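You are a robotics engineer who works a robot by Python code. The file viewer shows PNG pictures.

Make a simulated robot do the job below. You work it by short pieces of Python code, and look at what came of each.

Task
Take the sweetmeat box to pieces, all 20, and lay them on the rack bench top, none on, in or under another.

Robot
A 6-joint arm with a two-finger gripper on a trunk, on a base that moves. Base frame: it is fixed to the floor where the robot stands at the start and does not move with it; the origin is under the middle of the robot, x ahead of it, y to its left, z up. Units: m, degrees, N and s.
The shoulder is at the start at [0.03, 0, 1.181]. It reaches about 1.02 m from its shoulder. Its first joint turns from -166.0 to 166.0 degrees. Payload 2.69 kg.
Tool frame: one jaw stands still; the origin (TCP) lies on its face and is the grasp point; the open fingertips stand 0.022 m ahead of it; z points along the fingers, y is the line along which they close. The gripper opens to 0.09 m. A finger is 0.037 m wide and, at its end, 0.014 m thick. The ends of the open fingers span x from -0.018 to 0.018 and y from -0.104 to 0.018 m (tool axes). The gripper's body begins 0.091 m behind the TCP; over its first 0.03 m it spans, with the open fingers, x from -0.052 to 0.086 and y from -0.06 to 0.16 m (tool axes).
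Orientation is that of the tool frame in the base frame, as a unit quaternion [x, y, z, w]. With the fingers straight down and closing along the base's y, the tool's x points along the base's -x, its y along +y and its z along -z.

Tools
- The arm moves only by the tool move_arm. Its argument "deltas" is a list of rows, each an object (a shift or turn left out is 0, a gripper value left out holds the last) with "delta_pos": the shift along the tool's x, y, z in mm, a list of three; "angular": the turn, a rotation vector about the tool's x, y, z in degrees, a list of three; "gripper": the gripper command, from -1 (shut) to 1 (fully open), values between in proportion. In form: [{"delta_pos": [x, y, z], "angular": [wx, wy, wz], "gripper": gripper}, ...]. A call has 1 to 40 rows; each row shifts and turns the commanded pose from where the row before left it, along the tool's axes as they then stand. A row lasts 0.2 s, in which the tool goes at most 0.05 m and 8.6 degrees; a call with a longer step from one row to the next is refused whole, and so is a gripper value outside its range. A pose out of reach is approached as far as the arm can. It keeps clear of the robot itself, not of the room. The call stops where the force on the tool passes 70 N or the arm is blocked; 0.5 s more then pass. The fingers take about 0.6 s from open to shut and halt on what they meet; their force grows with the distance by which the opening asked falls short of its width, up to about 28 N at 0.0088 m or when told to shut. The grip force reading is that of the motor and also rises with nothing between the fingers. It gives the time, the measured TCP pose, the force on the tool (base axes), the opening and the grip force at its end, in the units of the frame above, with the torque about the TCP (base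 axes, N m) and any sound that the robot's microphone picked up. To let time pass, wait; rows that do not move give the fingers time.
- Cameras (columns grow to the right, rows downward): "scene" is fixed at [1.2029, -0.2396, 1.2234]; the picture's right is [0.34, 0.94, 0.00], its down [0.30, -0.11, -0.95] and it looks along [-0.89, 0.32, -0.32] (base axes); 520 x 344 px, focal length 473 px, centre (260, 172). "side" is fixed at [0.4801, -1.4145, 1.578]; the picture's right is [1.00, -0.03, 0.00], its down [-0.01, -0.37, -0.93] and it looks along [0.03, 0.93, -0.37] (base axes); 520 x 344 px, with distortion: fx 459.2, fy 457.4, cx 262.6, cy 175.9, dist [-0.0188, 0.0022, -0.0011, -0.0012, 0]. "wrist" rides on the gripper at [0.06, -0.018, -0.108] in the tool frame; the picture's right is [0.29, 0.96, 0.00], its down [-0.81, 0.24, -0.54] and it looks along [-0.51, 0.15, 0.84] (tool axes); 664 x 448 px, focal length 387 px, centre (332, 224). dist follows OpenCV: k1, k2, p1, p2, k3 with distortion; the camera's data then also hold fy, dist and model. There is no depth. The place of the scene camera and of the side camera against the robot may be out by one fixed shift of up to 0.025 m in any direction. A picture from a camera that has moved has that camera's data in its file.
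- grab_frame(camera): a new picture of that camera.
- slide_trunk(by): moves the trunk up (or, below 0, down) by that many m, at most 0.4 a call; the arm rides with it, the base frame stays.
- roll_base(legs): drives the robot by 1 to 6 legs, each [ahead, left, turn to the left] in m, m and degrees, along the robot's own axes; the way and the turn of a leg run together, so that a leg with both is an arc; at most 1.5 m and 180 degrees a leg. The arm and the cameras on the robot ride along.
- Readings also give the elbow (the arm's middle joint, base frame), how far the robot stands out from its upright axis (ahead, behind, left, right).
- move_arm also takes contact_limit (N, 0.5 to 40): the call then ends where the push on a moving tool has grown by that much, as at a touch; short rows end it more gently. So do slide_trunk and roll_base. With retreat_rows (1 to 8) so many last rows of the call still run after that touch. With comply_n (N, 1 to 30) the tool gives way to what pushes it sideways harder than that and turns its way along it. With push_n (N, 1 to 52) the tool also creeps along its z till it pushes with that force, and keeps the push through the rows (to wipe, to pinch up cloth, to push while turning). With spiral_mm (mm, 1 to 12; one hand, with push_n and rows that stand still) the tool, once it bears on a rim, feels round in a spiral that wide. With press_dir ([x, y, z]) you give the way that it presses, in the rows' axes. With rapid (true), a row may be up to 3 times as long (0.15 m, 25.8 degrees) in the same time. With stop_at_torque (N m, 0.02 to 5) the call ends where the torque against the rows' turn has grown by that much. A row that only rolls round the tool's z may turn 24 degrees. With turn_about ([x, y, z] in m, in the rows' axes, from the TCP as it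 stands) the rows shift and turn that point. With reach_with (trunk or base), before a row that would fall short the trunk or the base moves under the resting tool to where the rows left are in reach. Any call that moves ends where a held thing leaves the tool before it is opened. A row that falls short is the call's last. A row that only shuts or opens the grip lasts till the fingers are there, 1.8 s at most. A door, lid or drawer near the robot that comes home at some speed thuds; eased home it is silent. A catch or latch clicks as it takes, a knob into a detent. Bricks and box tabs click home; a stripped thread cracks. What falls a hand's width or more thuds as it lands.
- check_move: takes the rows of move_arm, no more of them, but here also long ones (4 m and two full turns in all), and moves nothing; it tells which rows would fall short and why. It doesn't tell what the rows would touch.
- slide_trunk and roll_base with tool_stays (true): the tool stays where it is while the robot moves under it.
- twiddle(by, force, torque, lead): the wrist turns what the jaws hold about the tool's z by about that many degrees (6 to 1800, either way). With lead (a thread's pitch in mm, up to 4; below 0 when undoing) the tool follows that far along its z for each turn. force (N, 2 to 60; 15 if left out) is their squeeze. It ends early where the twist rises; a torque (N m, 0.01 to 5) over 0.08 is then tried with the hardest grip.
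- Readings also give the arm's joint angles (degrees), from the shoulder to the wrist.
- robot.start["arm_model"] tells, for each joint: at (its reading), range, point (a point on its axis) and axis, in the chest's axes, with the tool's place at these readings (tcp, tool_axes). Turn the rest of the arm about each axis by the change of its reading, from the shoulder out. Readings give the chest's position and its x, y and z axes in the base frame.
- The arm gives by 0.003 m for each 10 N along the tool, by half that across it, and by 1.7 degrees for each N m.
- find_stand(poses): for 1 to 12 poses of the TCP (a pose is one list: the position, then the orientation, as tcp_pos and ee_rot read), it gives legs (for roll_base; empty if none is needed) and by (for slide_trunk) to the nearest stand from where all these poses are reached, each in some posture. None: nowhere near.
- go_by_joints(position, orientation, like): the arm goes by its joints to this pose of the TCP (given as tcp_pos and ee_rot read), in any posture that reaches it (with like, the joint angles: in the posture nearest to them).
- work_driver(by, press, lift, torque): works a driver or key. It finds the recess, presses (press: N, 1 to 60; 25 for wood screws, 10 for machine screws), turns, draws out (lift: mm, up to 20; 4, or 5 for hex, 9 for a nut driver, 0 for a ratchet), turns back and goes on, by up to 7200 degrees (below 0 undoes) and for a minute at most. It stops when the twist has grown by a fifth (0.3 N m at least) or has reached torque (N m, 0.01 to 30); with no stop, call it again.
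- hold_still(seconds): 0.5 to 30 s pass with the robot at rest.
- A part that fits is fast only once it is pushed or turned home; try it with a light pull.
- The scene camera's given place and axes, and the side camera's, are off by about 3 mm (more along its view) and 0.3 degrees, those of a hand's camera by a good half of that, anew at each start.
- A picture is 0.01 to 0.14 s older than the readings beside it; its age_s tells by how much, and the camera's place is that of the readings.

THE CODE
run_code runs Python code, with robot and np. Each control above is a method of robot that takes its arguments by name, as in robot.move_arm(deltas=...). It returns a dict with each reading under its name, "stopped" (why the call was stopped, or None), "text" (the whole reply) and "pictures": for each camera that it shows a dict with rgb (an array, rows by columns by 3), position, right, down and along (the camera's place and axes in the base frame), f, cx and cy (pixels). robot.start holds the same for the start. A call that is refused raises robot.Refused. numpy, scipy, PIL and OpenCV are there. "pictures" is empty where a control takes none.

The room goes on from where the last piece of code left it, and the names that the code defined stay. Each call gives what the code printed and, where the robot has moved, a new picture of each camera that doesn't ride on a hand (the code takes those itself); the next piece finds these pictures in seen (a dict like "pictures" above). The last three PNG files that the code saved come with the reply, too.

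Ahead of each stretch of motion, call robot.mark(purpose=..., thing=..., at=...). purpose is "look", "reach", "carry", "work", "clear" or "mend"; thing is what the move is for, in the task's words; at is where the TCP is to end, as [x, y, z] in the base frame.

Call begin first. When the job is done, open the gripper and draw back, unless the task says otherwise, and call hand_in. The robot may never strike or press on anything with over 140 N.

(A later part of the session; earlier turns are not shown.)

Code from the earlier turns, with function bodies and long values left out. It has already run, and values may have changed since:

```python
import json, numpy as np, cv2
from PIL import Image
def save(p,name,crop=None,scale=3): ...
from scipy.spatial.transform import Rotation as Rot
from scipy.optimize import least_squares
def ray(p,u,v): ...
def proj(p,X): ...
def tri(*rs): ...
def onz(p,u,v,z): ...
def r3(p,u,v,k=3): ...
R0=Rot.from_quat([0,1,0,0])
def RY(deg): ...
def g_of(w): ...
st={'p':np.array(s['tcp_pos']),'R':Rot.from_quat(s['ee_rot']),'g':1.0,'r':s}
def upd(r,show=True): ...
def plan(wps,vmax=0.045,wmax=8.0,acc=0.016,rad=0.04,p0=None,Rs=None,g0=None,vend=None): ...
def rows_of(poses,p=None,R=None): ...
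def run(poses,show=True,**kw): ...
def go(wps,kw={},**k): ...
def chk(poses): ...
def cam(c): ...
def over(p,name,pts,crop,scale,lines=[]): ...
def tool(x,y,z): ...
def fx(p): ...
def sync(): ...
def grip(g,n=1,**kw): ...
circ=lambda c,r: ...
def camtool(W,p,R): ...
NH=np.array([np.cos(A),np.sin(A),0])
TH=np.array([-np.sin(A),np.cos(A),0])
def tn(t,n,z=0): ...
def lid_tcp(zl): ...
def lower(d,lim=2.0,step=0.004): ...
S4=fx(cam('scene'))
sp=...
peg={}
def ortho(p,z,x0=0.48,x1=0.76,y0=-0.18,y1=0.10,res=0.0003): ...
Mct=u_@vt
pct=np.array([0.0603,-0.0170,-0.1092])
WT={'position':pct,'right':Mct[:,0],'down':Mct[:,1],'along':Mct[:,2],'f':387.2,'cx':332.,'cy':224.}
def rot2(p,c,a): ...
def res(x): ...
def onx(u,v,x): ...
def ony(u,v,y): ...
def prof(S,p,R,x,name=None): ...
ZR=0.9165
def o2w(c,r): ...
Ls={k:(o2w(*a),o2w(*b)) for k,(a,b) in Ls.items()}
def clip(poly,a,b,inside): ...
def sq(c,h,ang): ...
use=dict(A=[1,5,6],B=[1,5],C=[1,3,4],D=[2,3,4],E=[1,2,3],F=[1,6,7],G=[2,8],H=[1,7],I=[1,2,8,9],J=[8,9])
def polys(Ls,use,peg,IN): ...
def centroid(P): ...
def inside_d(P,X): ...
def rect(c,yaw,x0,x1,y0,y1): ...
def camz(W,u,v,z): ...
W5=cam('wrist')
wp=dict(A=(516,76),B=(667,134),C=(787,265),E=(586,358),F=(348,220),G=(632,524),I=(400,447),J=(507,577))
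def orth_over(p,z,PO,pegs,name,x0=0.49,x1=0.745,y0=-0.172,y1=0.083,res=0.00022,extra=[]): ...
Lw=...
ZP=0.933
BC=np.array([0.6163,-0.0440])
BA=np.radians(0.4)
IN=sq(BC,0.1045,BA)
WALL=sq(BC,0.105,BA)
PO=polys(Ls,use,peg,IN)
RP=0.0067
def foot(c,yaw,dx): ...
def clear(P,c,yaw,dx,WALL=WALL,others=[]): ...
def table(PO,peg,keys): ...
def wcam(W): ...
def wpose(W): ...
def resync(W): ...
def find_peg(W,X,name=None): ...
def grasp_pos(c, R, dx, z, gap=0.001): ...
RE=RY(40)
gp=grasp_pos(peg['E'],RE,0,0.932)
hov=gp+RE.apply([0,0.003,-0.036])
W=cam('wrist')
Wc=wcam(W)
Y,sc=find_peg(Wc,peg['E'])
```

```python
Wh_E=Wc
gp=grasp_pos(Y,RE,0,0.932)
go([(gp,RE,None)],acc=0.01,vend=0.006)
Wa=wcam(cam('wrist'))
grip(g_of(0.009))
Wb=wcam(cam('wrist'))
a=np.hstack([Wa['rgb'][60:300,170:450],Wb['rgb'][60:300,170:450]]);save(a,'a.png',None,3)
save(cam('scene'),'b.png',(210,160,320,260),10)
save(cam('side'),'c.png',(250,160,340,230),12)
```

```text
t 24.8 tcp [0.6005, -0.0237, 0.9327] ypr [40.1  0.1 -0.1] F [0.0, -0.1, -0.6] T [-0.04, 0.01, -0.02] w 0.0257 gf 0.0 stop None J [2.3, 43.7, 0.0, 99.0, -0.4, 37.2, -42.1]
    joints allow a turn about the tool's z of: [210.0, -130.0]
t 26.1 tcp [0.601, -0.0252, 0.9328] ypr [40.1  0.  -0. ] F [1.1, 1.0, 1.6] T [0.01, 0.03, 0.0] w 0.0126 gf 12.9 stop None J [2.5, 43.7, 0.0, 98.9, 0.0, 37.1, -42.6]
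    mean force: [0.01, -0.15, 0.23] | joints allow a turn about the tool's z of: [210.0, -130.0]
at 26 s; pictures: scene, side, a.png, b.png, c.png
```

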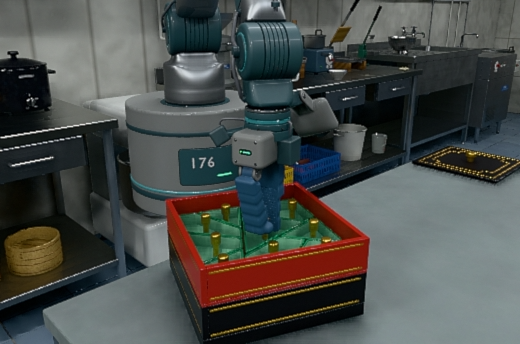

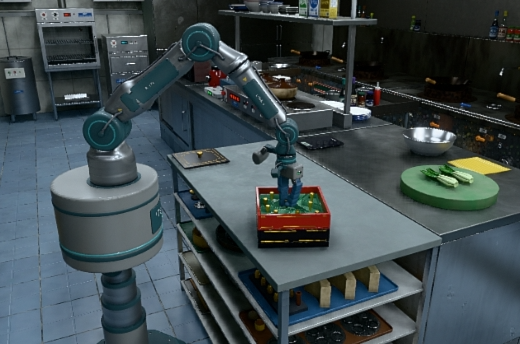

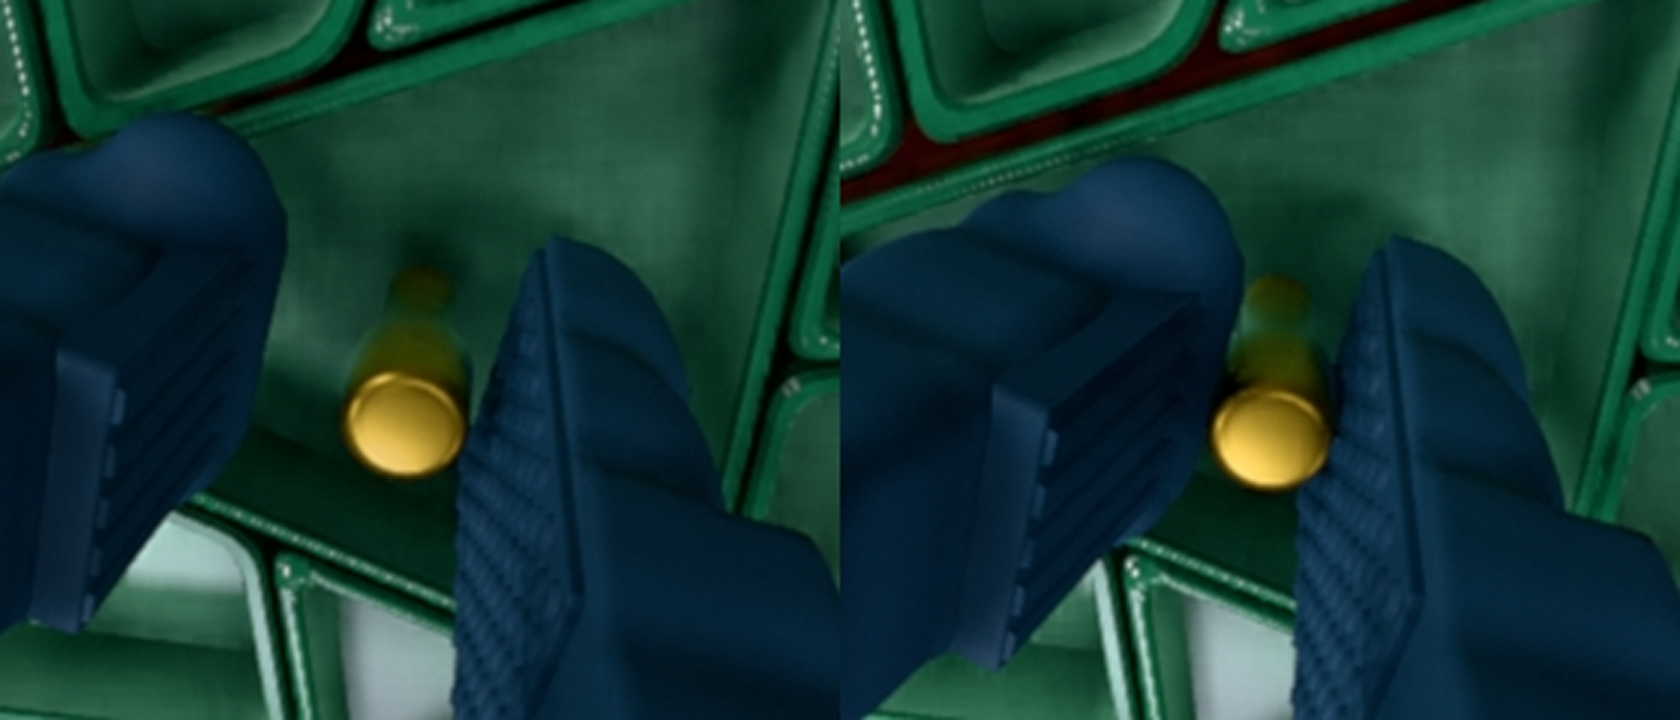

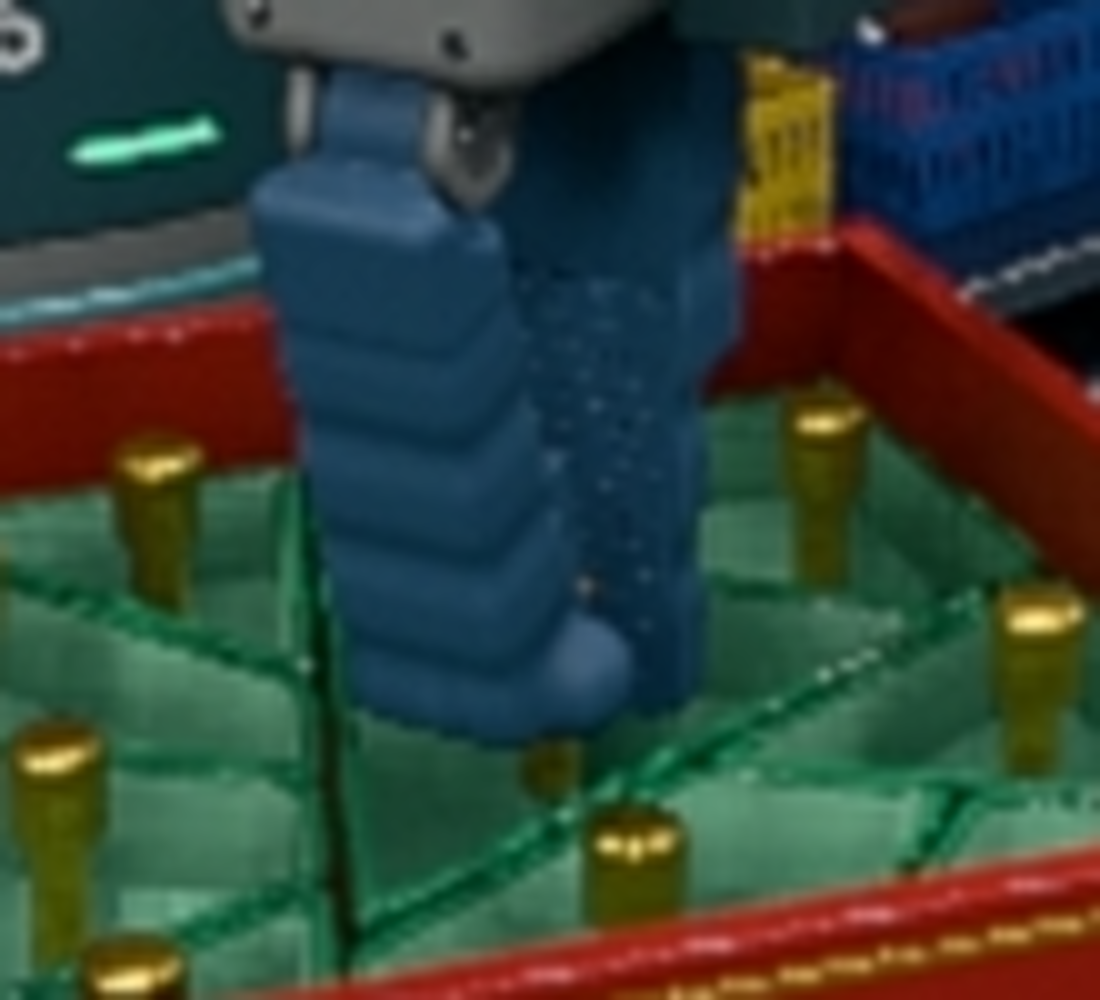

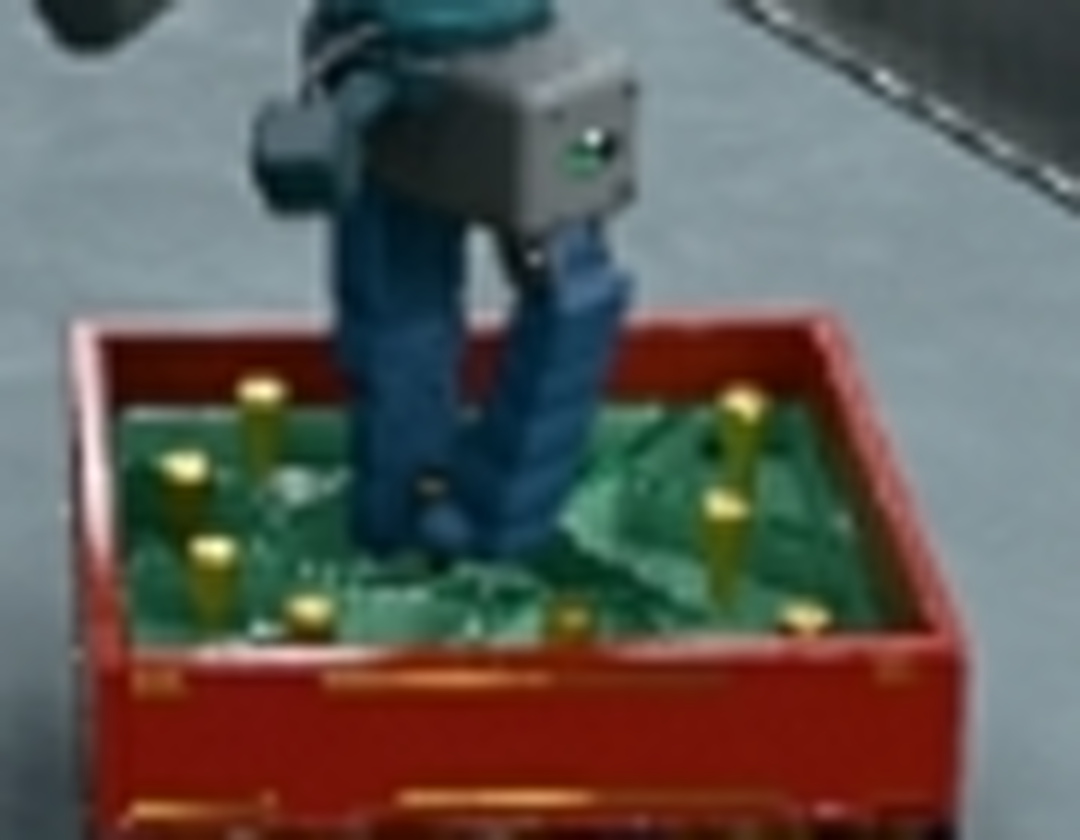

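```python
KX=1.35;LC=tn(0.283,0.535);LR=23.3
def rz(a): return Rot.from_euler('z',a,degrees=True)
dest={k:LC+rz(LR).apply(np.r_[(peg[k][:2]-BC)*KX,0]) for k in peg}
def placed_poly(P,c,d,a): return (rz(a).apply(np.c_[P-c[:2],np.zeros(len(P))])+d)[:,:2]
PL={k:placed_poly(PO[k],peg[k],dest[k],LR) for k in PO}
allp=np.vstack(list(PL.values()));print('t',(allp@TH[:2]).min(),(allp@TH[:2]).max(),'n',(allp@NH[:2]).min(),(allp@NH[:2]).max())
print({k:round(float(np.hypot(*(d[:2]-[0.03,0]))),3) for k,d in dest.items()})
robot.mark(purpose='carry',thing='middle dish of the upper tier',at=np.r_[dest['E'][:2],0.856].tolist())
p0=st['p'].copy();bk=RE.apply([0,-0.002,0])
go([(p0+bk+[0,0,0.008],None,None),(p0+bk+[0,0,0.062],None,None)],acc=0.008,vend=0.016)
Wl=wcam(cam('wrist'));save(Wl,'a.png',None,2)
save(cam('scene'),'b.png',(170,110,370,290),6)
```

```text
t 0.1531645470369171 0.41531415755655926 n 0.4007287312512777 0.6673872175698606
{'A': 0.481, 'B': 0.478, 'C': 0.516, 'D': 0.588, 'E': 0.583, 'F': 0.565, 'G': 0.67, 'H': 0.641, 'I': 0.664, 'J': 0.726}
t 27.5 tcp [0.603, -0.0256, 0.9934] ypr [40.1 -0.1 -0.1] F [0.0, 0.0, -0.7] T [0.02, -0.02, -0.01] w 0.0126 gf 12.9 stop None J [2.6, 37.8, 0.0, 98.5, 0.0, 43.4, -42.7]
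    joints allow a turn about the tool's z of: [210.0, -130.0]
at 28 s; pictures: scene, side, a.png, b.png
```

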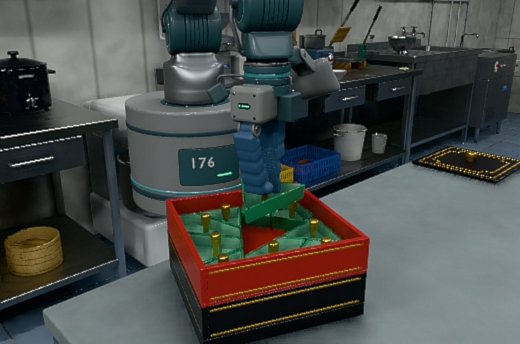

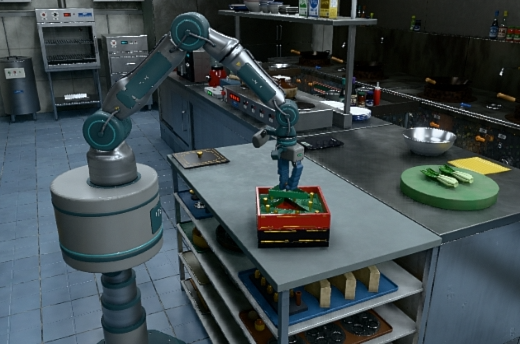

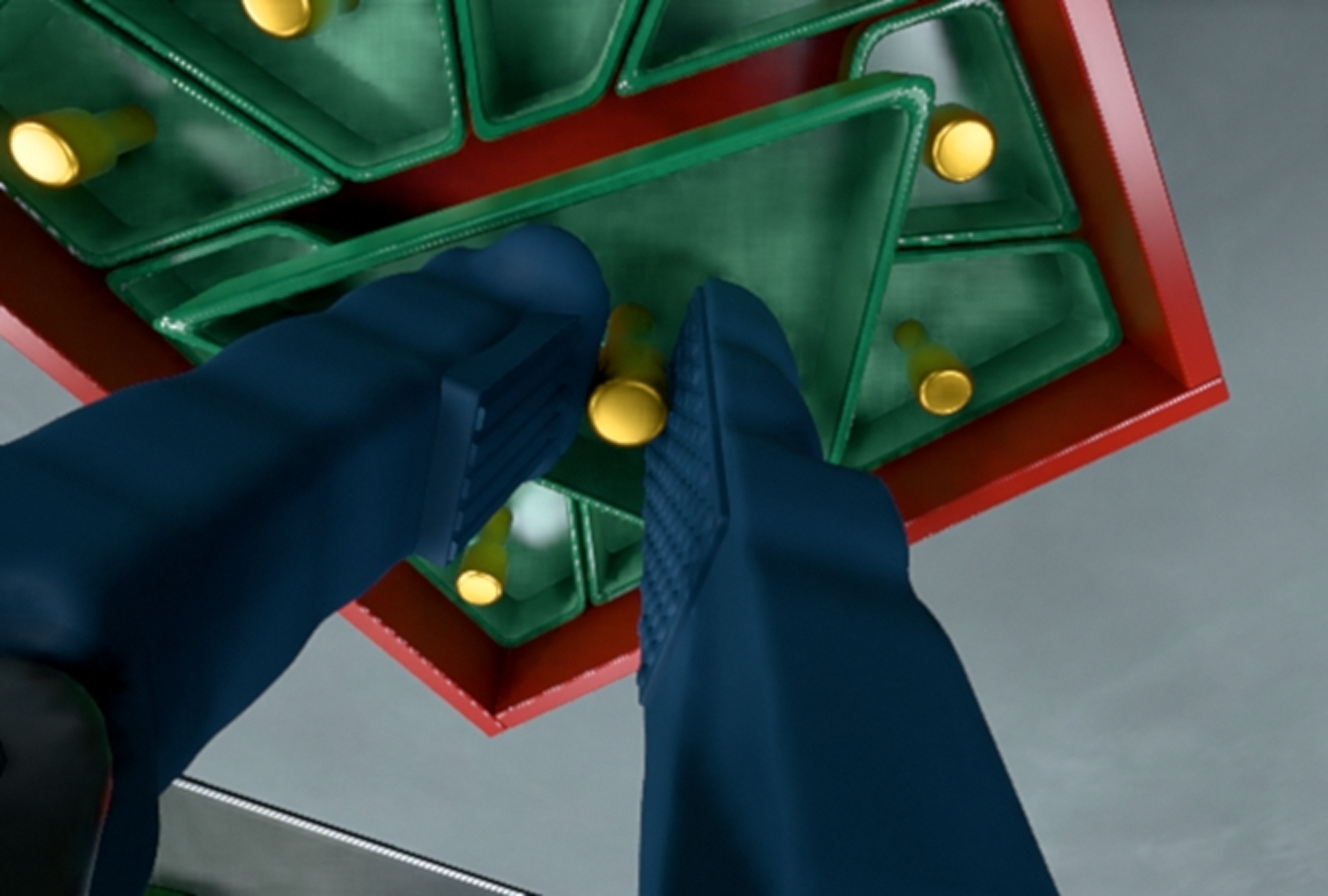

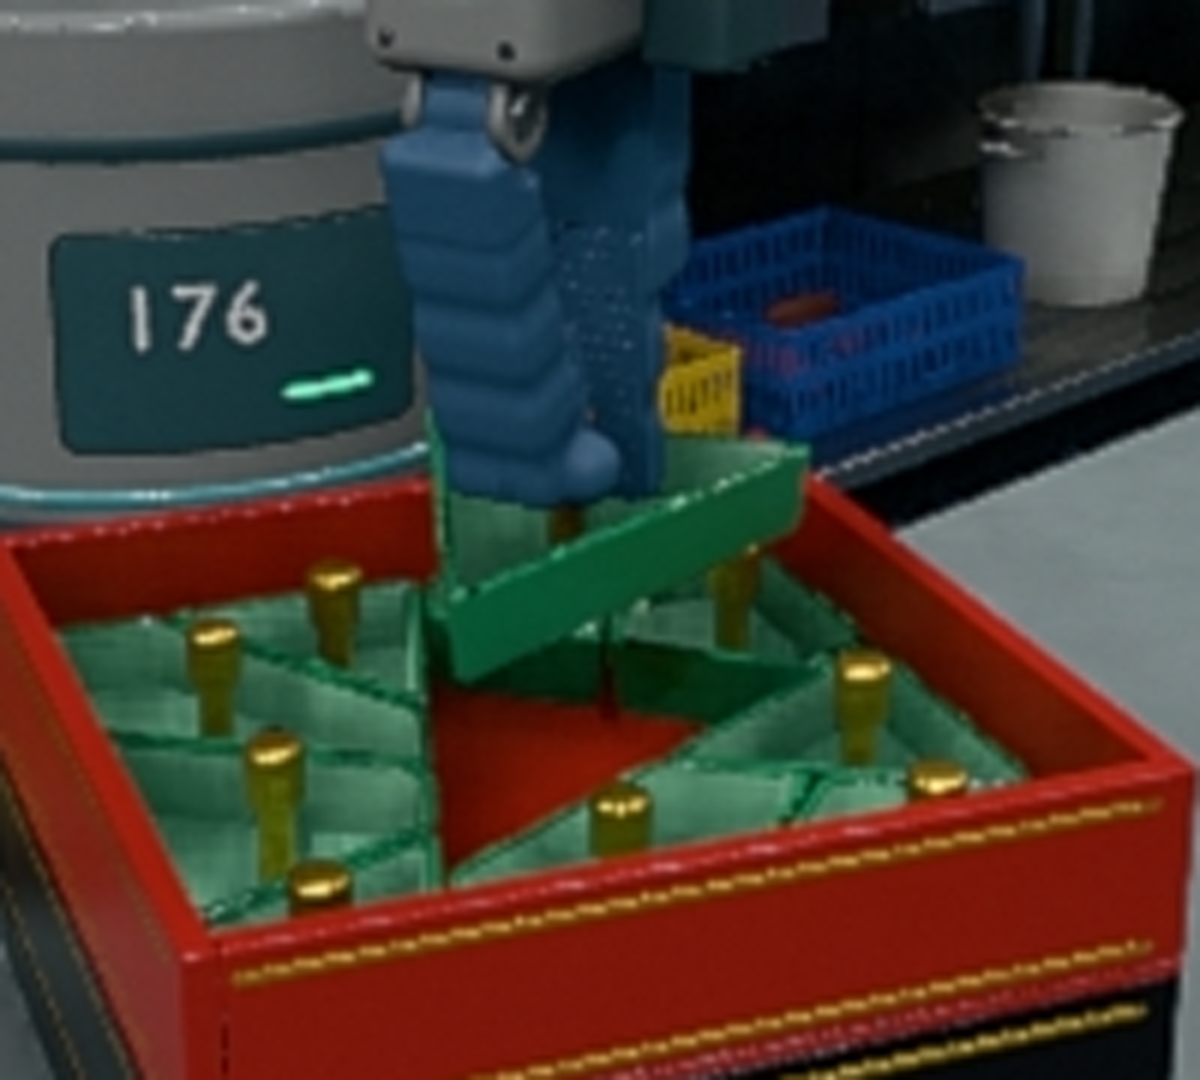

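```python
def slerp(Ra,Rb,f): return Ra*Rot.from_rotvec((Ra.inv()*Rb).as_rotvec()*f)
Rp=rz(LR)*RE
end=np.r_[dest['E'][:2],0.855]+Rp.apply([0,0.004,0])
p0=st['p'].copy()
m=p0+(end-p0)*0.5;m[2]=0.99
go([(m,slerp(st['R'],Rp,0.6),None),(end+[0,0,0.07],Rp,None),(end+[0,0,0.011],Rp,None)],rad=0.06,vend=0.01)
lower(0.02,1.5)
W=cam('wrist');save(W,'a.png',None,2)
save(cam('scene'),'b.png',(370,110,520,250),7)
```

```text
t 32.2 tcp [0.354, 0.4857, 0.8646] ypr [63.2 -0.3 -0.1] F [0.7, 0.4, -0.9] T [0.0, 0.06, -0.04] w 0.0126 gf 13.5 stop None J [-56.4, 52.1, 0.0, 95.3, -0.7, 32.3, -6.2]
    joints allow a turn about the tool's z of: [180.0, -160.0]
t 33.4 tcp [0.3541, 0.4852, 0.8579] ypr [63.2 -0.3 -0.2] F [0.0, -0.3, 0.0] T [0.0, 0.0, -0.02] w 0.0126 gf 13.1 stop stopped in row 4: the force on the tool changed by as much as was asked; the commanded pose now lies on the row's line, as far along as the tool got J [-56.4, 52.8, 0.0, 95.1, -0.7, 31.8, -6.2]
    joints allow a turn about the tool's z of: [180.0, -160.0] | stopped in row 4: the force on the tool changed by as much as was asked; the commanded pose now lies on the row's line, as far along as the tool got
at 33 s; pictures: scene, side, a.png, b.png
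```

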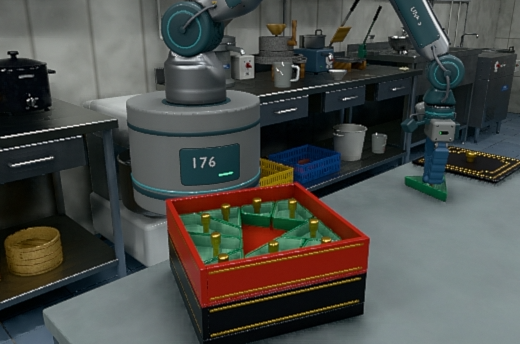

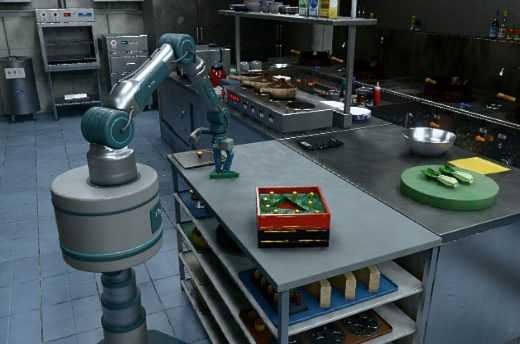

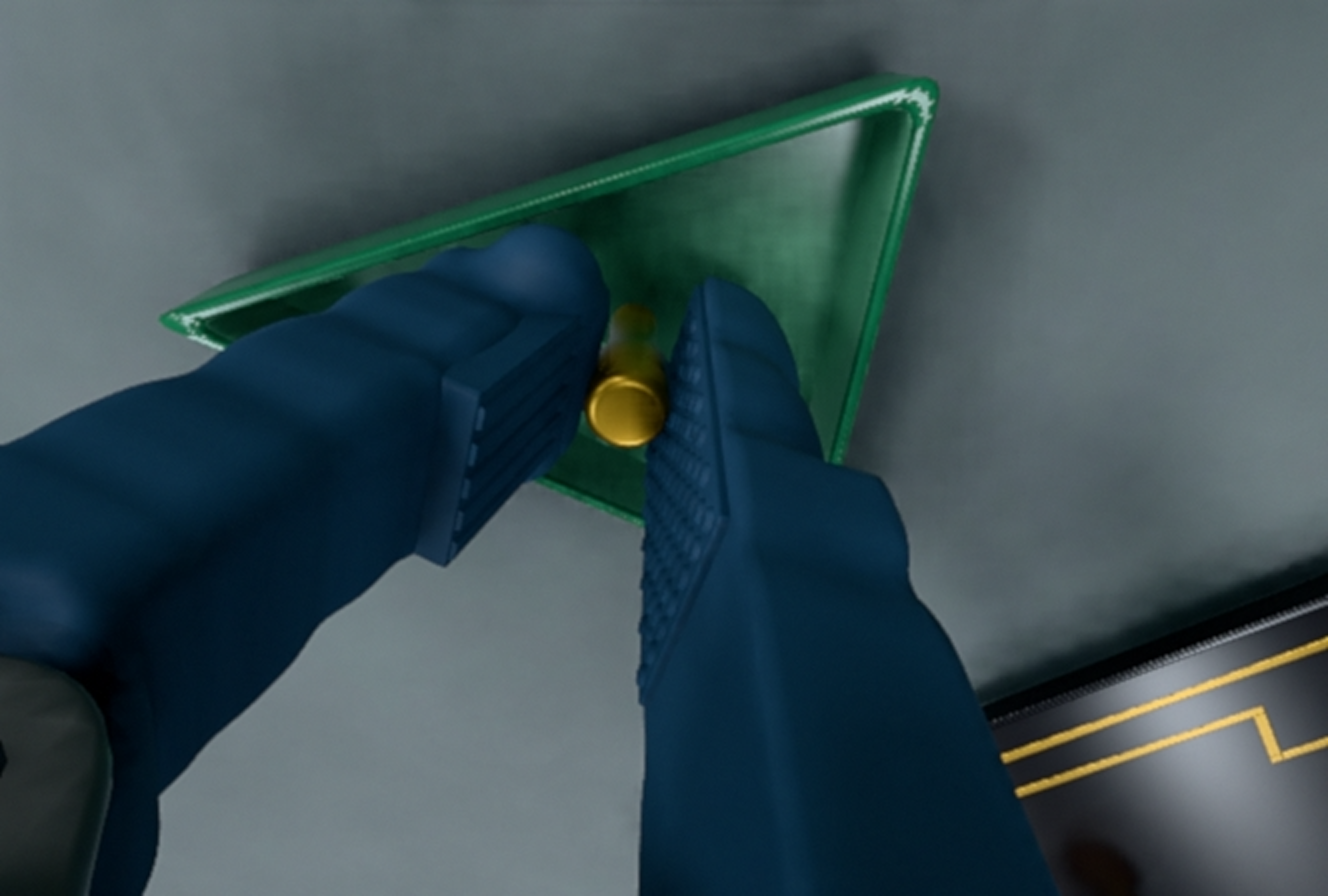

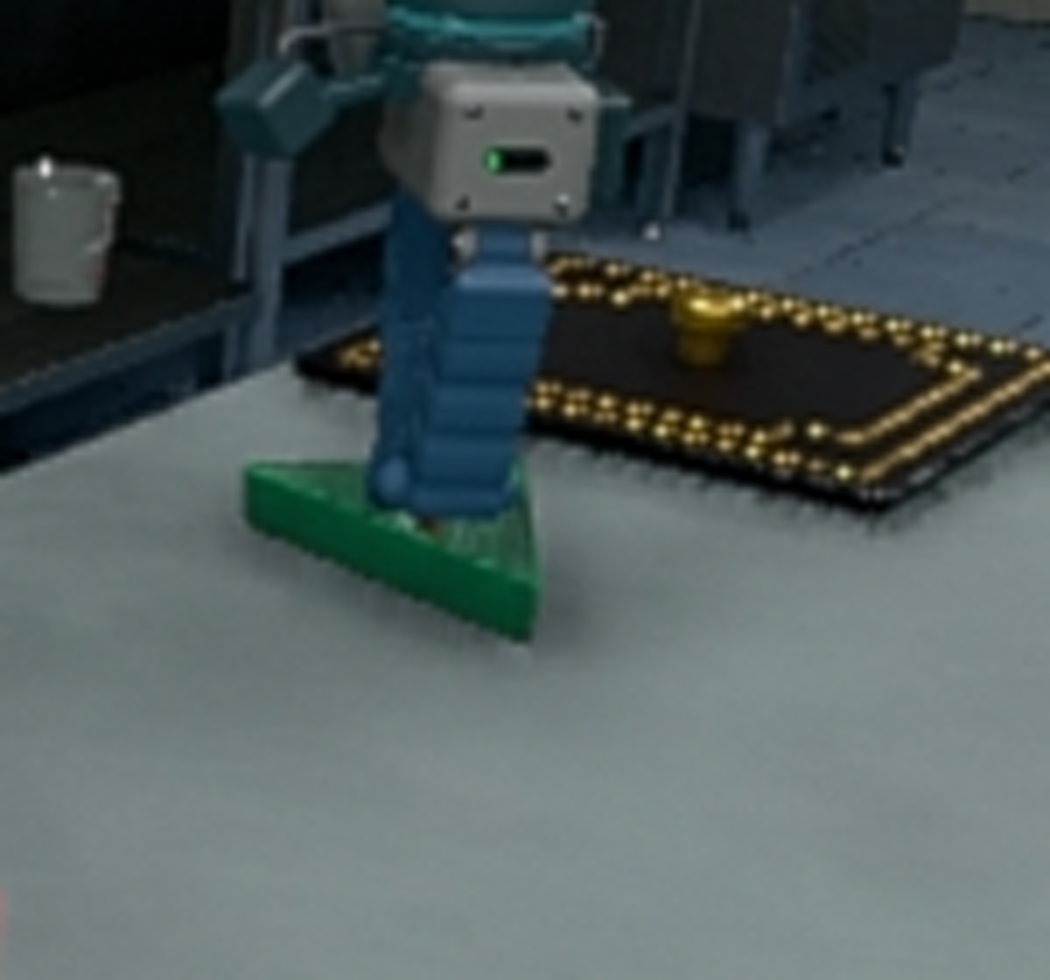

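```python
FACE=0.0022
def finger_pts(w):
    pr=[(FACE,0.022),(0.006,0.022),(0.010,0.0218),(0.0135,0.020),(0.0165,0.016),(0.018,0.011)]+[(0.018,z) for z in(0.005,0,-0.007,-0.015,-0.025)]+[(0.023,-0.03),(0.023,-0.05)]+[(FACE,z) for z in(0.018,0.014,0.01,0.005,0,-0.01,-0.02,-0.03)]
    F=[(x,y,z) for x in np.linspace(-.015,.015,13) for y,z in pr]
    c=np.array([-0.0485,-0.085]);a=(0.0243-w)/0.09
    M=[]
    for y,z in [(-0.040,0.012),(-0.047,0.010),(-0.049,0.003),(-0.051,-0.007),(-0.053,-0.017),(-0.056,-0.03),(-0.060,-0.05)]:
        q=rot2((y,z),c,a);M+=[(x,q[0],q[1]) for x in np.linspace(-.015,.015,7)]
    q=rot2((-0.0335,0.005),c,a)
    for x in np.linspace(-0.0105,0.0105,5):
        for th in np.linspace(0,2*np.pi,12,endpoint=False): M.append((x,q[0]+0.0085*np.cos(th),q[1]+0.0085*np.sin(th)))
    for sx in(-1,1):
        for ph in(0.5,1.0,1.57):
            for th in np.linspace(0,2*np.pi,8,endpoint=False): M.append((sx*(0.0105+0.0085*np.sin(ph)),q[0]+0.0085*np.cos(ph)*np.cos(th),q[1]+0.0085*np.cos(ph)*np.sin(th)))
    return np.array(F),np.array(M)
FP,MP=finger_pts(0.023)
def gpose(c,yaw,tilt,cx,zc,gap=0.0006):
    R=RY(yaw)*Rot.from_euler('y',tilt,degrees=True)
    return np.r_[c[:2],zc]-R.apply([cx,FACE-RP-gap,0.003]),R
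def clear3(P,c,yaw,tilt,cx,dz,others,zoff=0.0):
    p,R=gpose(c,yaw,tilt,cx,ZP+zoff-dz)
    out=[]
    for pts in(FP,MP):
        X=p+R.apply(pts);X=X[X[:,2]<0.96+zoff]
        d=inside_d(P,X[:,:2])-0.004;hh=X[:,2]-ZR-zoff
        out.append(np.where((d>0)&(hh>0),np.hypot(d,hh),np.maximum(d,hh)).min())
        d=inside_d(WALL,X[:,:2]);hh=X[:,2]-0.9425-zoff
        m=np.maximum(d,hh).min()
        for o in others: m=min(m,np.maximum(np.hypot(*(X[:,:2]-o[:2]).T)-RP,X[:,2]-ZP-zoff).min())
        out.append(m)
    return out
for k in 'IJGDBCAFH':
    for tilt in(0,-30,30):
        s_=''
        for yaw in range(-180,180,10):
            cxs=np.arange(-0.006,0.0061,0.002) if tilt==0 else np.sign(-tilt)*np.array([0.003,0.005,0.007])
            b=max((min(clear3(PO[k],peg[k],yaw,tilt,cx,0.004,[peg[o] for o in peg if o not in(k,'E')])),cx) for cx in cxs)
            if b[0]>0.0008: s_+=f' {yaw}:{b[0]*1000:.1f}({b[1]*1000:.0f})'
        print(k,tilt,s_)
```

```text
I 0  -180:2.2(-4) -170:2.2(0) -160:3.3(2) -150:5.0(4) -140:4.9(0) -130:4.2(-4) -120:3.3(-2) -110:2.2(6) -100:2.2(6) -90:2.2(6) -80:2.2(6) -70:1.5(6) -60:1.4(6) -50:2.0(6) -40:2.2(6) -30:1.8(-6) -20:1.3(-6) -10:1.6(-6) 0:2.2(-6) 10:2.6(-4) 20:3.5(-4) 30:3.6(-2) 40:1.5(-4) 160:1.9(-6) 170:2.2(-6)
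I -30  -180:0.8(7) -170:1.9(7) -160:3.1(7) -150:4.0(3) -140:4.9(5) -130:6.1(7) -120:5.8(3) -110:3.0(3) -100:1.0(5) -90:0.8(7) -20:0.8(7) -10:1.2(7) 0:1.7(7) 10:1.8(7) 20:2.2(7) 30:2.4(3) 170:0.8(7)
I 30  -180:1.5(-5) -170:3.5(-5) -160:6.6(-5) -150:6.2(-7) -140:5.0(-5) -130:4.1(-7) -120:2.5(-7) -110:0.9(-7) -100:0.8(-7) -30:0.8(-7) -20:1.4(-5) -10:2.4(-7) 0:2.5(-7) 10:2.5(-7) 20:4.8(-7) 30:1.4(-7) 170:0.8(-7)
J 0  -30:1.6(-6) -20:2.2(-4) -10:2.2(-2) 0:3.2(2)
J -30 
J 30  -20:0.8(-7) -10:1.8(-7) 0:2.8(-3)
G 0  0:1.1(6) 90:1.7(6) 100:0.9(2) 110:1.2(-4)
G -30  -10:1.5(7) 0:1.2(7)
G 30  0:1.2(-7) 10:0.8(-7) 100:0.8(-7)
D 0  -90:1.6(-2) -80:0.8(6) -70:1.3(6) -60:1.6(6) 60:1.4(-6) 70:2.4(-6) 80:3.0(-2) 90:3.5(0) 100:1.3(0)
D -30 
D 30  70:1.2(-7) 80:2.5(-7) 90:2.5(-7)
B 0 
B -30 
B 30 
C 0 
C -30 
C 30 
A 0  -180:2.2(0) -120:1.8(2) -110:2.2(0) -100:2.2(-4) -90:2.2(-4) -80:2.2(-2) -70:2.2(-2) -60:3.7(0) 100:2.2(-6) 110:2.3(-2) 120:3.6(0) 130:3.8(0) 140:4.0(-6) 150:3.3(-6) 160:2.2(6) 170:2.2(2)
A -30  -90:0.8(7) -80:1.0(7) -60:0.9(7) 110:1.0(5) 120:1.9(7) 130:2.6(3) 140:3.6(5) 150:4.7(5) 160:2.1(7)
A 30  -100:0.8(-7) -90:3.0(-3) -80:4.2(-7) -70:3.1(-7) -60:2.1(-7) 70:0.8(-7) 80:0.8(-7) 90:1.2(-5) 100:2.5(-7) 110:5.6(-3) 120:8.4(-3) 130:6.9(-7) 140:5.5(-7) 150:2.5(-7) 160:0.8(-7)
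F 0  -180:3.3(-4) -170:3.3(-6) -160:2.3(-6) -150:2.2(6) -140:2.2(4) -130:2.2(4) -120:2.2(6) -110:2.2(6) -100:2.2(6) -90:2.2(6) -80:2.9(6) -70:2.9(4) -60:2.2(-6) -50:1.2(-6) 50:0.8(6) 60:2.2(2) 70:1.4(-6) 80:1.3(-6) 90:1.7(-6) 100:2.2(-6) 110:2.2(-4) 120:2.2(-2) 130:2.2(0) 140:2.2(4) 150:3.3(6) 160:3.3(4) 170:3.3(0)
F -30  -180:1.5(7) -170:2.5(7) -160:0.8(7) -150:0.8(7) -90:0.8(7) -80:0.8(7) -70:1.9(7) 70:1.2(5) 80:0.8(7) 140:0.8(7) 150:0.8(7) 160:1.1(7) 170:0.9(7)
F 30  -180:2.5(-7) -170:0.8(-7) -160:0.8(-7) -100:0.8(-7) -90:0.8(-7) -80:2.2(-7) -70:2.8(-7) 70:0.8(-7) 80:0.8(-7) 130:0.8(-7) 140:0.8(-7) 150:1.2(-7) 160:0.9(-7) 170:1.3(-7)
H 0  -180:2.2(0) -170:2.2(2) -160:1.6(-2) -100:1.9(6) -90:2.2(6) 170:2.2(-2)
H -30 
H 30
at 33 s; pictures: none, as the robot has not moved
```

```python
sil={0.0501:[(250,165),(275,150),(298,147),(330,153),(355,172),(372,198),(381,232)],0.0126:[(500,237),(520,227),(540,224),(565,230),(590,248),(605,275),(610,300)],0.0695:[(88,126),(110,115),(133,111),(160,115),(195,137),(222,162),(236,200)]}
far=[(575,435),(560,462),(537,480)]
pv=np.array([-0.0488,-0.0878])
def res(x):
    o=[]
    for w,uv in sil.items():
        C=np.r_[x[0],rot2(x[1:3],pv,(0.0243-w)*x[4])]
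        for u,v in uv:
            a,d=ray(WT,u/2,v/2);o.append((np.linalg.norm(np.cross(C-a,d))-x[3])*1000)
    C=np.r_[-x[0],rot2(x[1:3],pv,(0.0243-0.0126)*x[4])]
    for u,v in far:
        a,d=ray(WT,u/2,v/2);o.append((np.linalg.norm(np.cross(C-a,d))-x[3])*1000)
    o.append((x[4]-9.8)*2)
    return o
q=least_squares(res,[0.01,-0.032,0.005,0.009,9.8]);print(q.x,np.round(q.fun,1))
for w in(0.026,0.022,0.0126):print(w,rot2(q.x[1:3],pv,(0.0243-w)*q.x[4]))
CAP=q.x.copy()
b=np.clip((Wb['rgb'][90:300,180:430]/255.)**0.6*300,0,255).astype(np.uint8);save(b,'a.png',None,5)
```

```text
[ 0.0119 -0.0339  0.0079  0.0106 10.3709] [-0.6 -0.2  0.   0.5  0.3  0.2  0.5  0.1  0.2  0.3  0.2  0.  -0.2  0.1 -0.   0.   0.1 -0.1 -0.9 -0.6 -0.5  0.2 -0.1  0.2  1.1]
0.026 [-0.0356  0.0081]
0.022 [-0.0317  0.0075]
0.0126 [-0.0225  0.0054]
at 33 s; pictures: a.png
```

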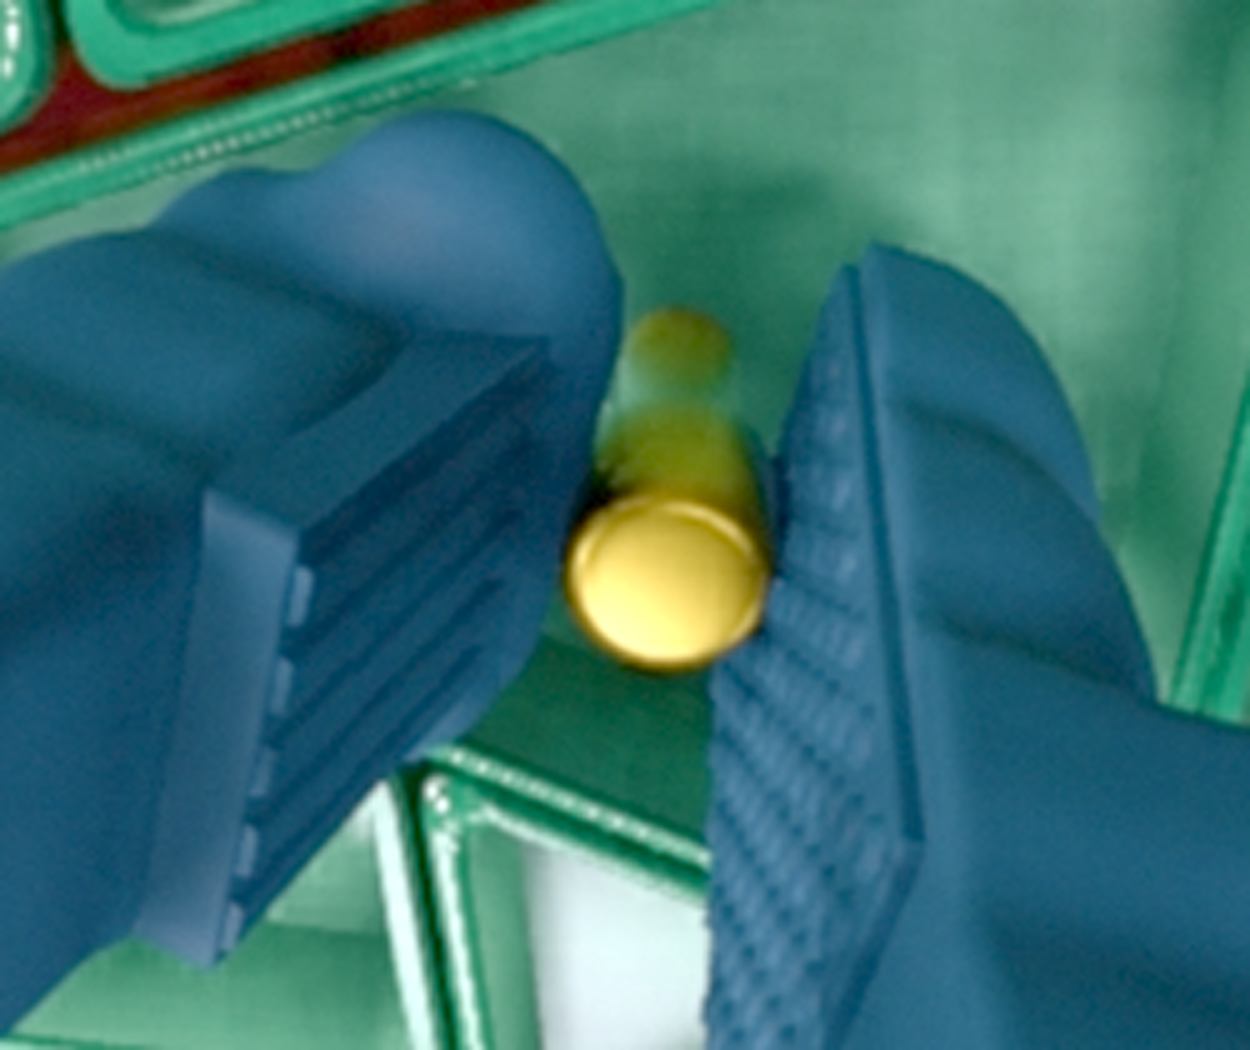

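```python
def finger_pts(w):
    pr=[(FACE,0.022),(0.006,0.022),(0.010,0.0218),(0.012,0.021),(0.0135,0.020),(0.015,0.0185),(0.0165,0.016),(0.018,0.011)]+[(0.018,z) for z in(0.005,0,-0.007,-0.015,-0.025)]+[(0.023,-0.03),(0.023,-0.05)]+[(FACE,z) for z in(0.018,0.01,0,-0.01,-0.02,-0.03)]
    F=[(x,y,z) for x in np.linspace(-.015,.015,9) for y,z in pr]
    c=pv;a=(0.0243-w)*10.2;M=[];r=0.0097
    for y,z in [(-0.040,0.014),(-0.047,0.011),(-0.049,0.003),(-0.051,-0.007),(-0.053,-0.017),(-0.056,-0.03),(-0.060,-0.05)]:
        q=rot2((y,z),c,a);M+=[(x,q[0],q[1]) for x in np.linspace(-.015,.015,5)]
    q=rot2((-0.0335,0.007),c,a)
    for x in np.linspace(-0.011,0.011,5):
        for th in np.linspace(0,2*np.pi,12,endpoint=False): M.append((x,q[0]+r*np.cos(th),q[1]+r*np.sin(th)))
    for sx in(-1,1):
        for ph in(0.5,1.0,1.57):
            for th in np.linspace(0,2*np.pi,8,endpoint=False): M.append((sx*(0.011+r*np.sin(ph)),q[0]+r*np.cos(ph)*np.cos(th),q[1]+r*np.cos(ph)*np.sin(th)))
    return np.array(F),np.array(M)
FP,MP=finger_pts(0.022)
def gpose(c,yaw,cx,z,gap=0.0006):
    R=RY(yaw);return np.r_[c[:2],z]-R.apply([cx,FACE-RP-gap,0]),R
def clear3(P,c,yaw,cx,z,others,zoff=0.0):
    p,R=gpose(c,yaw,cx,z+zoff);out=[]
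    for pts in(FP,MP):
        X=p+R.apply(pts);X=X[X[:,2]<0.96+zoff]
        d=inside_d(P,X[:,:2])-0.004;hh=X[:,2]-ZR-zoff
        out.append(np.where((d>0)&(hh>0),np.hypot(d,hh),np.maximum(d,hh)).min())
        d=inside_d(WALL,X[:,:2]);hh=X[:,2]-0.9425-zoff
        m=np.maximum(d,hh).min()
        for o in others: m=min(m,np.maximum(np.hypot(*(X[:,:2]-o[:2]).T)-RP,X[:,2]-ZP-zoff).min())
        out.append(m)
    return np.array(out)
for k in 'IJGDBCAFH':
    for z in(0.936,0.938):
        s_=''
        for yaw in range(-180,180,10):
            b=[]
            for cx in np.arange(-0.006,0.0061,0.002):
                c=clear3(PO[k],peg[k],yaw,cx,z,[peg[o] for o in peg if o not in(k,'E')]);b.append((min(c[0],c[1]-0.001,c[3]-0.001)-0.05*abs(cx),cx))
            b=max(b)
            if b[0]>(0.002 if k not in 'BCG' else -0.0003): s_+=f' {yaw}:{b[0]*1000:.1f}({b[1]*1000:.0f})'
        print(k,z,s_)
```

```text
I 0.936  -180:6.2(-6) -170:8.7(-6) -160:9.8(-4) -150:9.9(-2) -140:10.1(0) -130:10.4(2) -120:9.9(4) -110:8.9(6) -100:6.4(6) -90:4.5(6) -80:3.3(6) -70:2.6(6) -60:2.6(6) -50:3.3(6) -40:4.5(0) -30:3.1(-6) -20:2.6(-6) -10:2.7(-6) 0:3.5(-6) 10:4.9(-6) 20:5.2(-4) 30:5.2(-2) 160:2.9(-6) 170:4.2(-6)
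I 0.938  -180:6.8(-6) -170:9.1(-6) -160:10.1(-4) -150:10.4(-2) -140:10.7(0) -130:10.7(2) -120:10.3(4) -110:9.3(6) -100:7.0(6) -90:5.3(6) -80:4.3(6) -70:3.8(6) -60:3.8(6) -50:4.3(6) -40:5.3(0) -30:4.1(-6) -20:3.7(-6) -10:3.8(-6) 0:4.4(-6) 10:5.6(-6) 20:5.9(-4) 30:5.2(-2) 160:3.0(-4) 170:5.0(-6)
J 0.936  -30:2.3(-6) -20:3.0(-4) -10:2.9(-2) 0:2.9(0)
J 0.938  -30:3.2(-6) -20:3.6(-4) -10:3.6(-2) 0:3.3(0)
G 0.936  -40:0.1(2) -30:0.6(4) -20:1.0(6) -10:1.4(6) 0:2.8(0) 10:1.5(-6) 20:1.0(-6) 30:1.0(-6) 40:1.2(-6) 50:1.0(-4) 60:1.1(-2) 70:1.5(0) 80:2.0(2) 90:1.9(2) 100:1.5(0) 110:2.2(-6)
G 0.938  -110:0.3(4) -100:0.5(0) -90:0.4(-4) -80:0.6(-4) -70:0.4(-2) -60:0.4(0) -50:0.0(0) -40:0.2(2) -30:0.6(4) -20:1.2(6) -10:1.7(6) 0:3.1(0) 10:1.7(-6) 20:1.2(-6) 30:1.5(-6) 40:1.6(-6) 50:1.7(-4) 60:2.0(-2) 70:2.6(0) 80:2.9(2) 90:3.3(2) 100:2.7(-2) 110:2.8(-6)
D 0.936  -60:2.2(6) 60:2.1(-6) 70:3.3(-6) 80:3.7(-2) 90:3.1(0)
D 0.938  -60:2.5(6) 60:3.0(-6) 70:3.7(-6) 80:4.1(-2) 90:3.9(-2)
B 0.936  -20:0.7(6) -10:-0.0(0) 70:-0.2(4) 80:0.7(4) 90:2.2(0) 100:0.8(-4) 110:0.0(-4)
B 0.938  -20:0.9(6) -10:1.2(2) 0:0.6(-4) 70:-0.0(4) 80:0.7(4) 90:2.5(0) 100:0.8(-4) 110:0.0(-4)
C 0.936 
C 0.938  10:-0.3(0)
A 0.936  -110:2.1(0) -100:3.3(-2) -90:4.1(-6) -80:2.8(-2) -70:2.6(0) -60:3.4(0) 100:3.7(-6) 110:6.5(-6) 120:7.9(-4) 130:8.2(-4) 140:9.1(-2) 150:10.0(0) 160:7.2(0) 170:3.4(0)
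A 0.938  -110:2.1(0) -100:3.3(-2) -90:4.8(-4) -80:3.2(0) -70:2.6(0) -60:3.4(0) 90:2.5(-6) 100:4.4(-6) 110:7.0(-6) 120:8.1(-6) 130:8.9(-4) 140:9.7(-2) 150:10.0(0) 160:7.2(0) 170:4.1(-2)
F 0.936  -180:11.1(0) -170:9.3(-2) -160:7.7(0) -150:6.4(0) -140:5.7(2) -130:4.6(4) -120:3.8(6) -110:3.9(6) -100:3.4(6) -90:3.6(6) -80:4.4(6) -70:4.7(0) -60:3.8(-6) 60:3.5(4) 70:2.4(-4) 80:2.6(-6) 90:2.8(-6) 100:3.7(-6) 110:5.3(-6) 120:5.6(-4) 130:6.3(-2) 140:7.0(0) 150:7.7(2) 160:8.1(2) 170:9.4(4)
F 0.938  -180:11.9(0) -170:10.0(0) -160:8.8(0) -150:6.9(2) -140:6.3(2) -130:5.4(4) -120:4.6(4) -110:4.8(6) -100:4.4(6) -90:4.5(6) -80:5.1(4) -70:5.5(-6) -60:4.7(-6) 60:4.3(6) 70:3.6(-2) 80:3.7(-6) 90:3.9(-6) 100:4.6(-6) 110:6.0(-6) 120:6.3(-4) 130:6.9(-2) 140:7.8(0) 150:8.1(2) 160:9.1(2) 170:10.1(2)
H 0.936  -180:5.3(-2) -170:4.5(-2) -160:2.7(0) -100:3.0(4) -90:4.5(4)
H 0.938  -180:5.3(-2) -170:4.9(-2) -160:3.2(0) -150:2.5(0) -140:2.0(0) -110:2.4(4) -100:3.4(4) -90:4.9(4) -80:2.2(2) 170:2.7(0)
at 33 s; pictures: none, as the robot has not moved
```

```python
GO=g_of(0.022);GC=g_of(0.009)
NAME={}
cur={'name':'middle dish of the upper tier'}
def yaw_of(R): return (R*R0.inv()).as_euler('zyx',degrees=True)[0]
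def reach(k,yaw,cx,z,name,zsafe=0.985,release=True,pegs=None,hv=0.036):
    pegs=peg if pegs is None else pegs
    gp,R=gpose(pegs[k],yaw,cx,z);hov=gp+R.apply([0,0.002,-hv])
    if release:
        robot.mark(purpose='clear',thing=cur['name'],at=(st['p']+[0,0,0.05]).tolist())
        grip(GO,show=False)
    p0=st['p'].copy();aw=st['R'].apply([0,0.0015,0])
    y0=yaw_of(st['R'])
    m=p0+(hov-p0)*0.45;m[2]=zsafe
    top=hov.copy();top[2]=max(zsafe+0.01,hov[2]+0.025)
    top[:2]+=(p0-hov)[:2]/np.linalg.norm((p0-hov)[:2])*0.015
    ps=plan([(p0+aw+[0,0,0.012],None,None),(p0+aw+[0,0,0.065],None,None),(m,RY(y0+(yaw-y0)*0.5),None),(top,R,None),(hov,R,None)],rad=0.05,vend=0.012)
    robot.mark(purpose='reach',thing=name,at=gp.tolist())
    cur.update(name=name,k=k,yaw=yaw,cx=cx,z=z)
    run(ps)
    W=cam('wrist');resync(W);Wc=wcam(W)
    Y,sc=find_peg(Wc,pegs[k]);print(k,'peg',Y,'score',round(sc,2),'shift mm',(Y-pegs[k])*1000)
    cur.update(Y=Y,sc=sc,W=Wc)
    return Wc,Y
def show_hover(name='a.png',P=None,zr=ZR):
    k=cur['k'];Y=cur['Y'];P=(PO[k]+(Y-peg[k])[:2]) if P is None else P
    gp,R=gpose(Y,cur['yaw'],cur['cx'],cur['z'])
    ft=[np.r_[(gp+R.apply([x,y,0]))[:2],zr] for x,y in[(-.015,FACE),(.015,FACE),(.015,.0135),(-.015,.0135),(-.015,FACE)]]
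    over(cur['W'],name,[Y],(0,0,664,448),2,[circ(Y,RP),[np.r_[p,zr] for p in list(P)+[P[0]]],ft])
def take(lim=None):
    gp,R=gpose(cur['Y'],cur['yaw'],cur['cx'],cur['z'])
    go([(gp,R,None)],acc=0.012,vend=0.007,kw={} if lim is None else dict(contact_limit=lim))
    if st['r']['stopped']: return False
    cur['Wa']=wcam(cam('wrist'))
    r=grip(GC);cur['Wb']=wcam(cam('wrist'))
    return 0.0108<r['gripper_width']<0.0145 and r['grip_force']>6
def show_grip(name='b.png'):
    a=np.hstack([cur['Wa']['rgb'][40:300,170:480],cur['Wb']['rgb'][40:300,170:480]]);save(np.clip((a/255.)**0.8*280,0,255).astype(np.uint8),name,None,2.5)
reach('D',80,-0.002,0.937,'corner dish of the upper tier')
show_hover()
```

```text
t 38.4 tcp [0.5524, 0.0341, 0.9718] ypr [80.2  0.2  0.4] F [1.3, -0.4, 0.2] T [-0.01, 0.02, 0.0] w 0.0216 gf 0.1 stop None J [-3.4, 35.2, 0.0, 108.3, 0.8, 36.5, -77.3]
    joints allow a turn about the tool's z of: [250.0, -90.0]
D peg [0.557  0.0363 0.933 ] score 0.59 shift mm [-0.2  0.3  0. ]
at 38 s; pictures: scene, side, a.png
```

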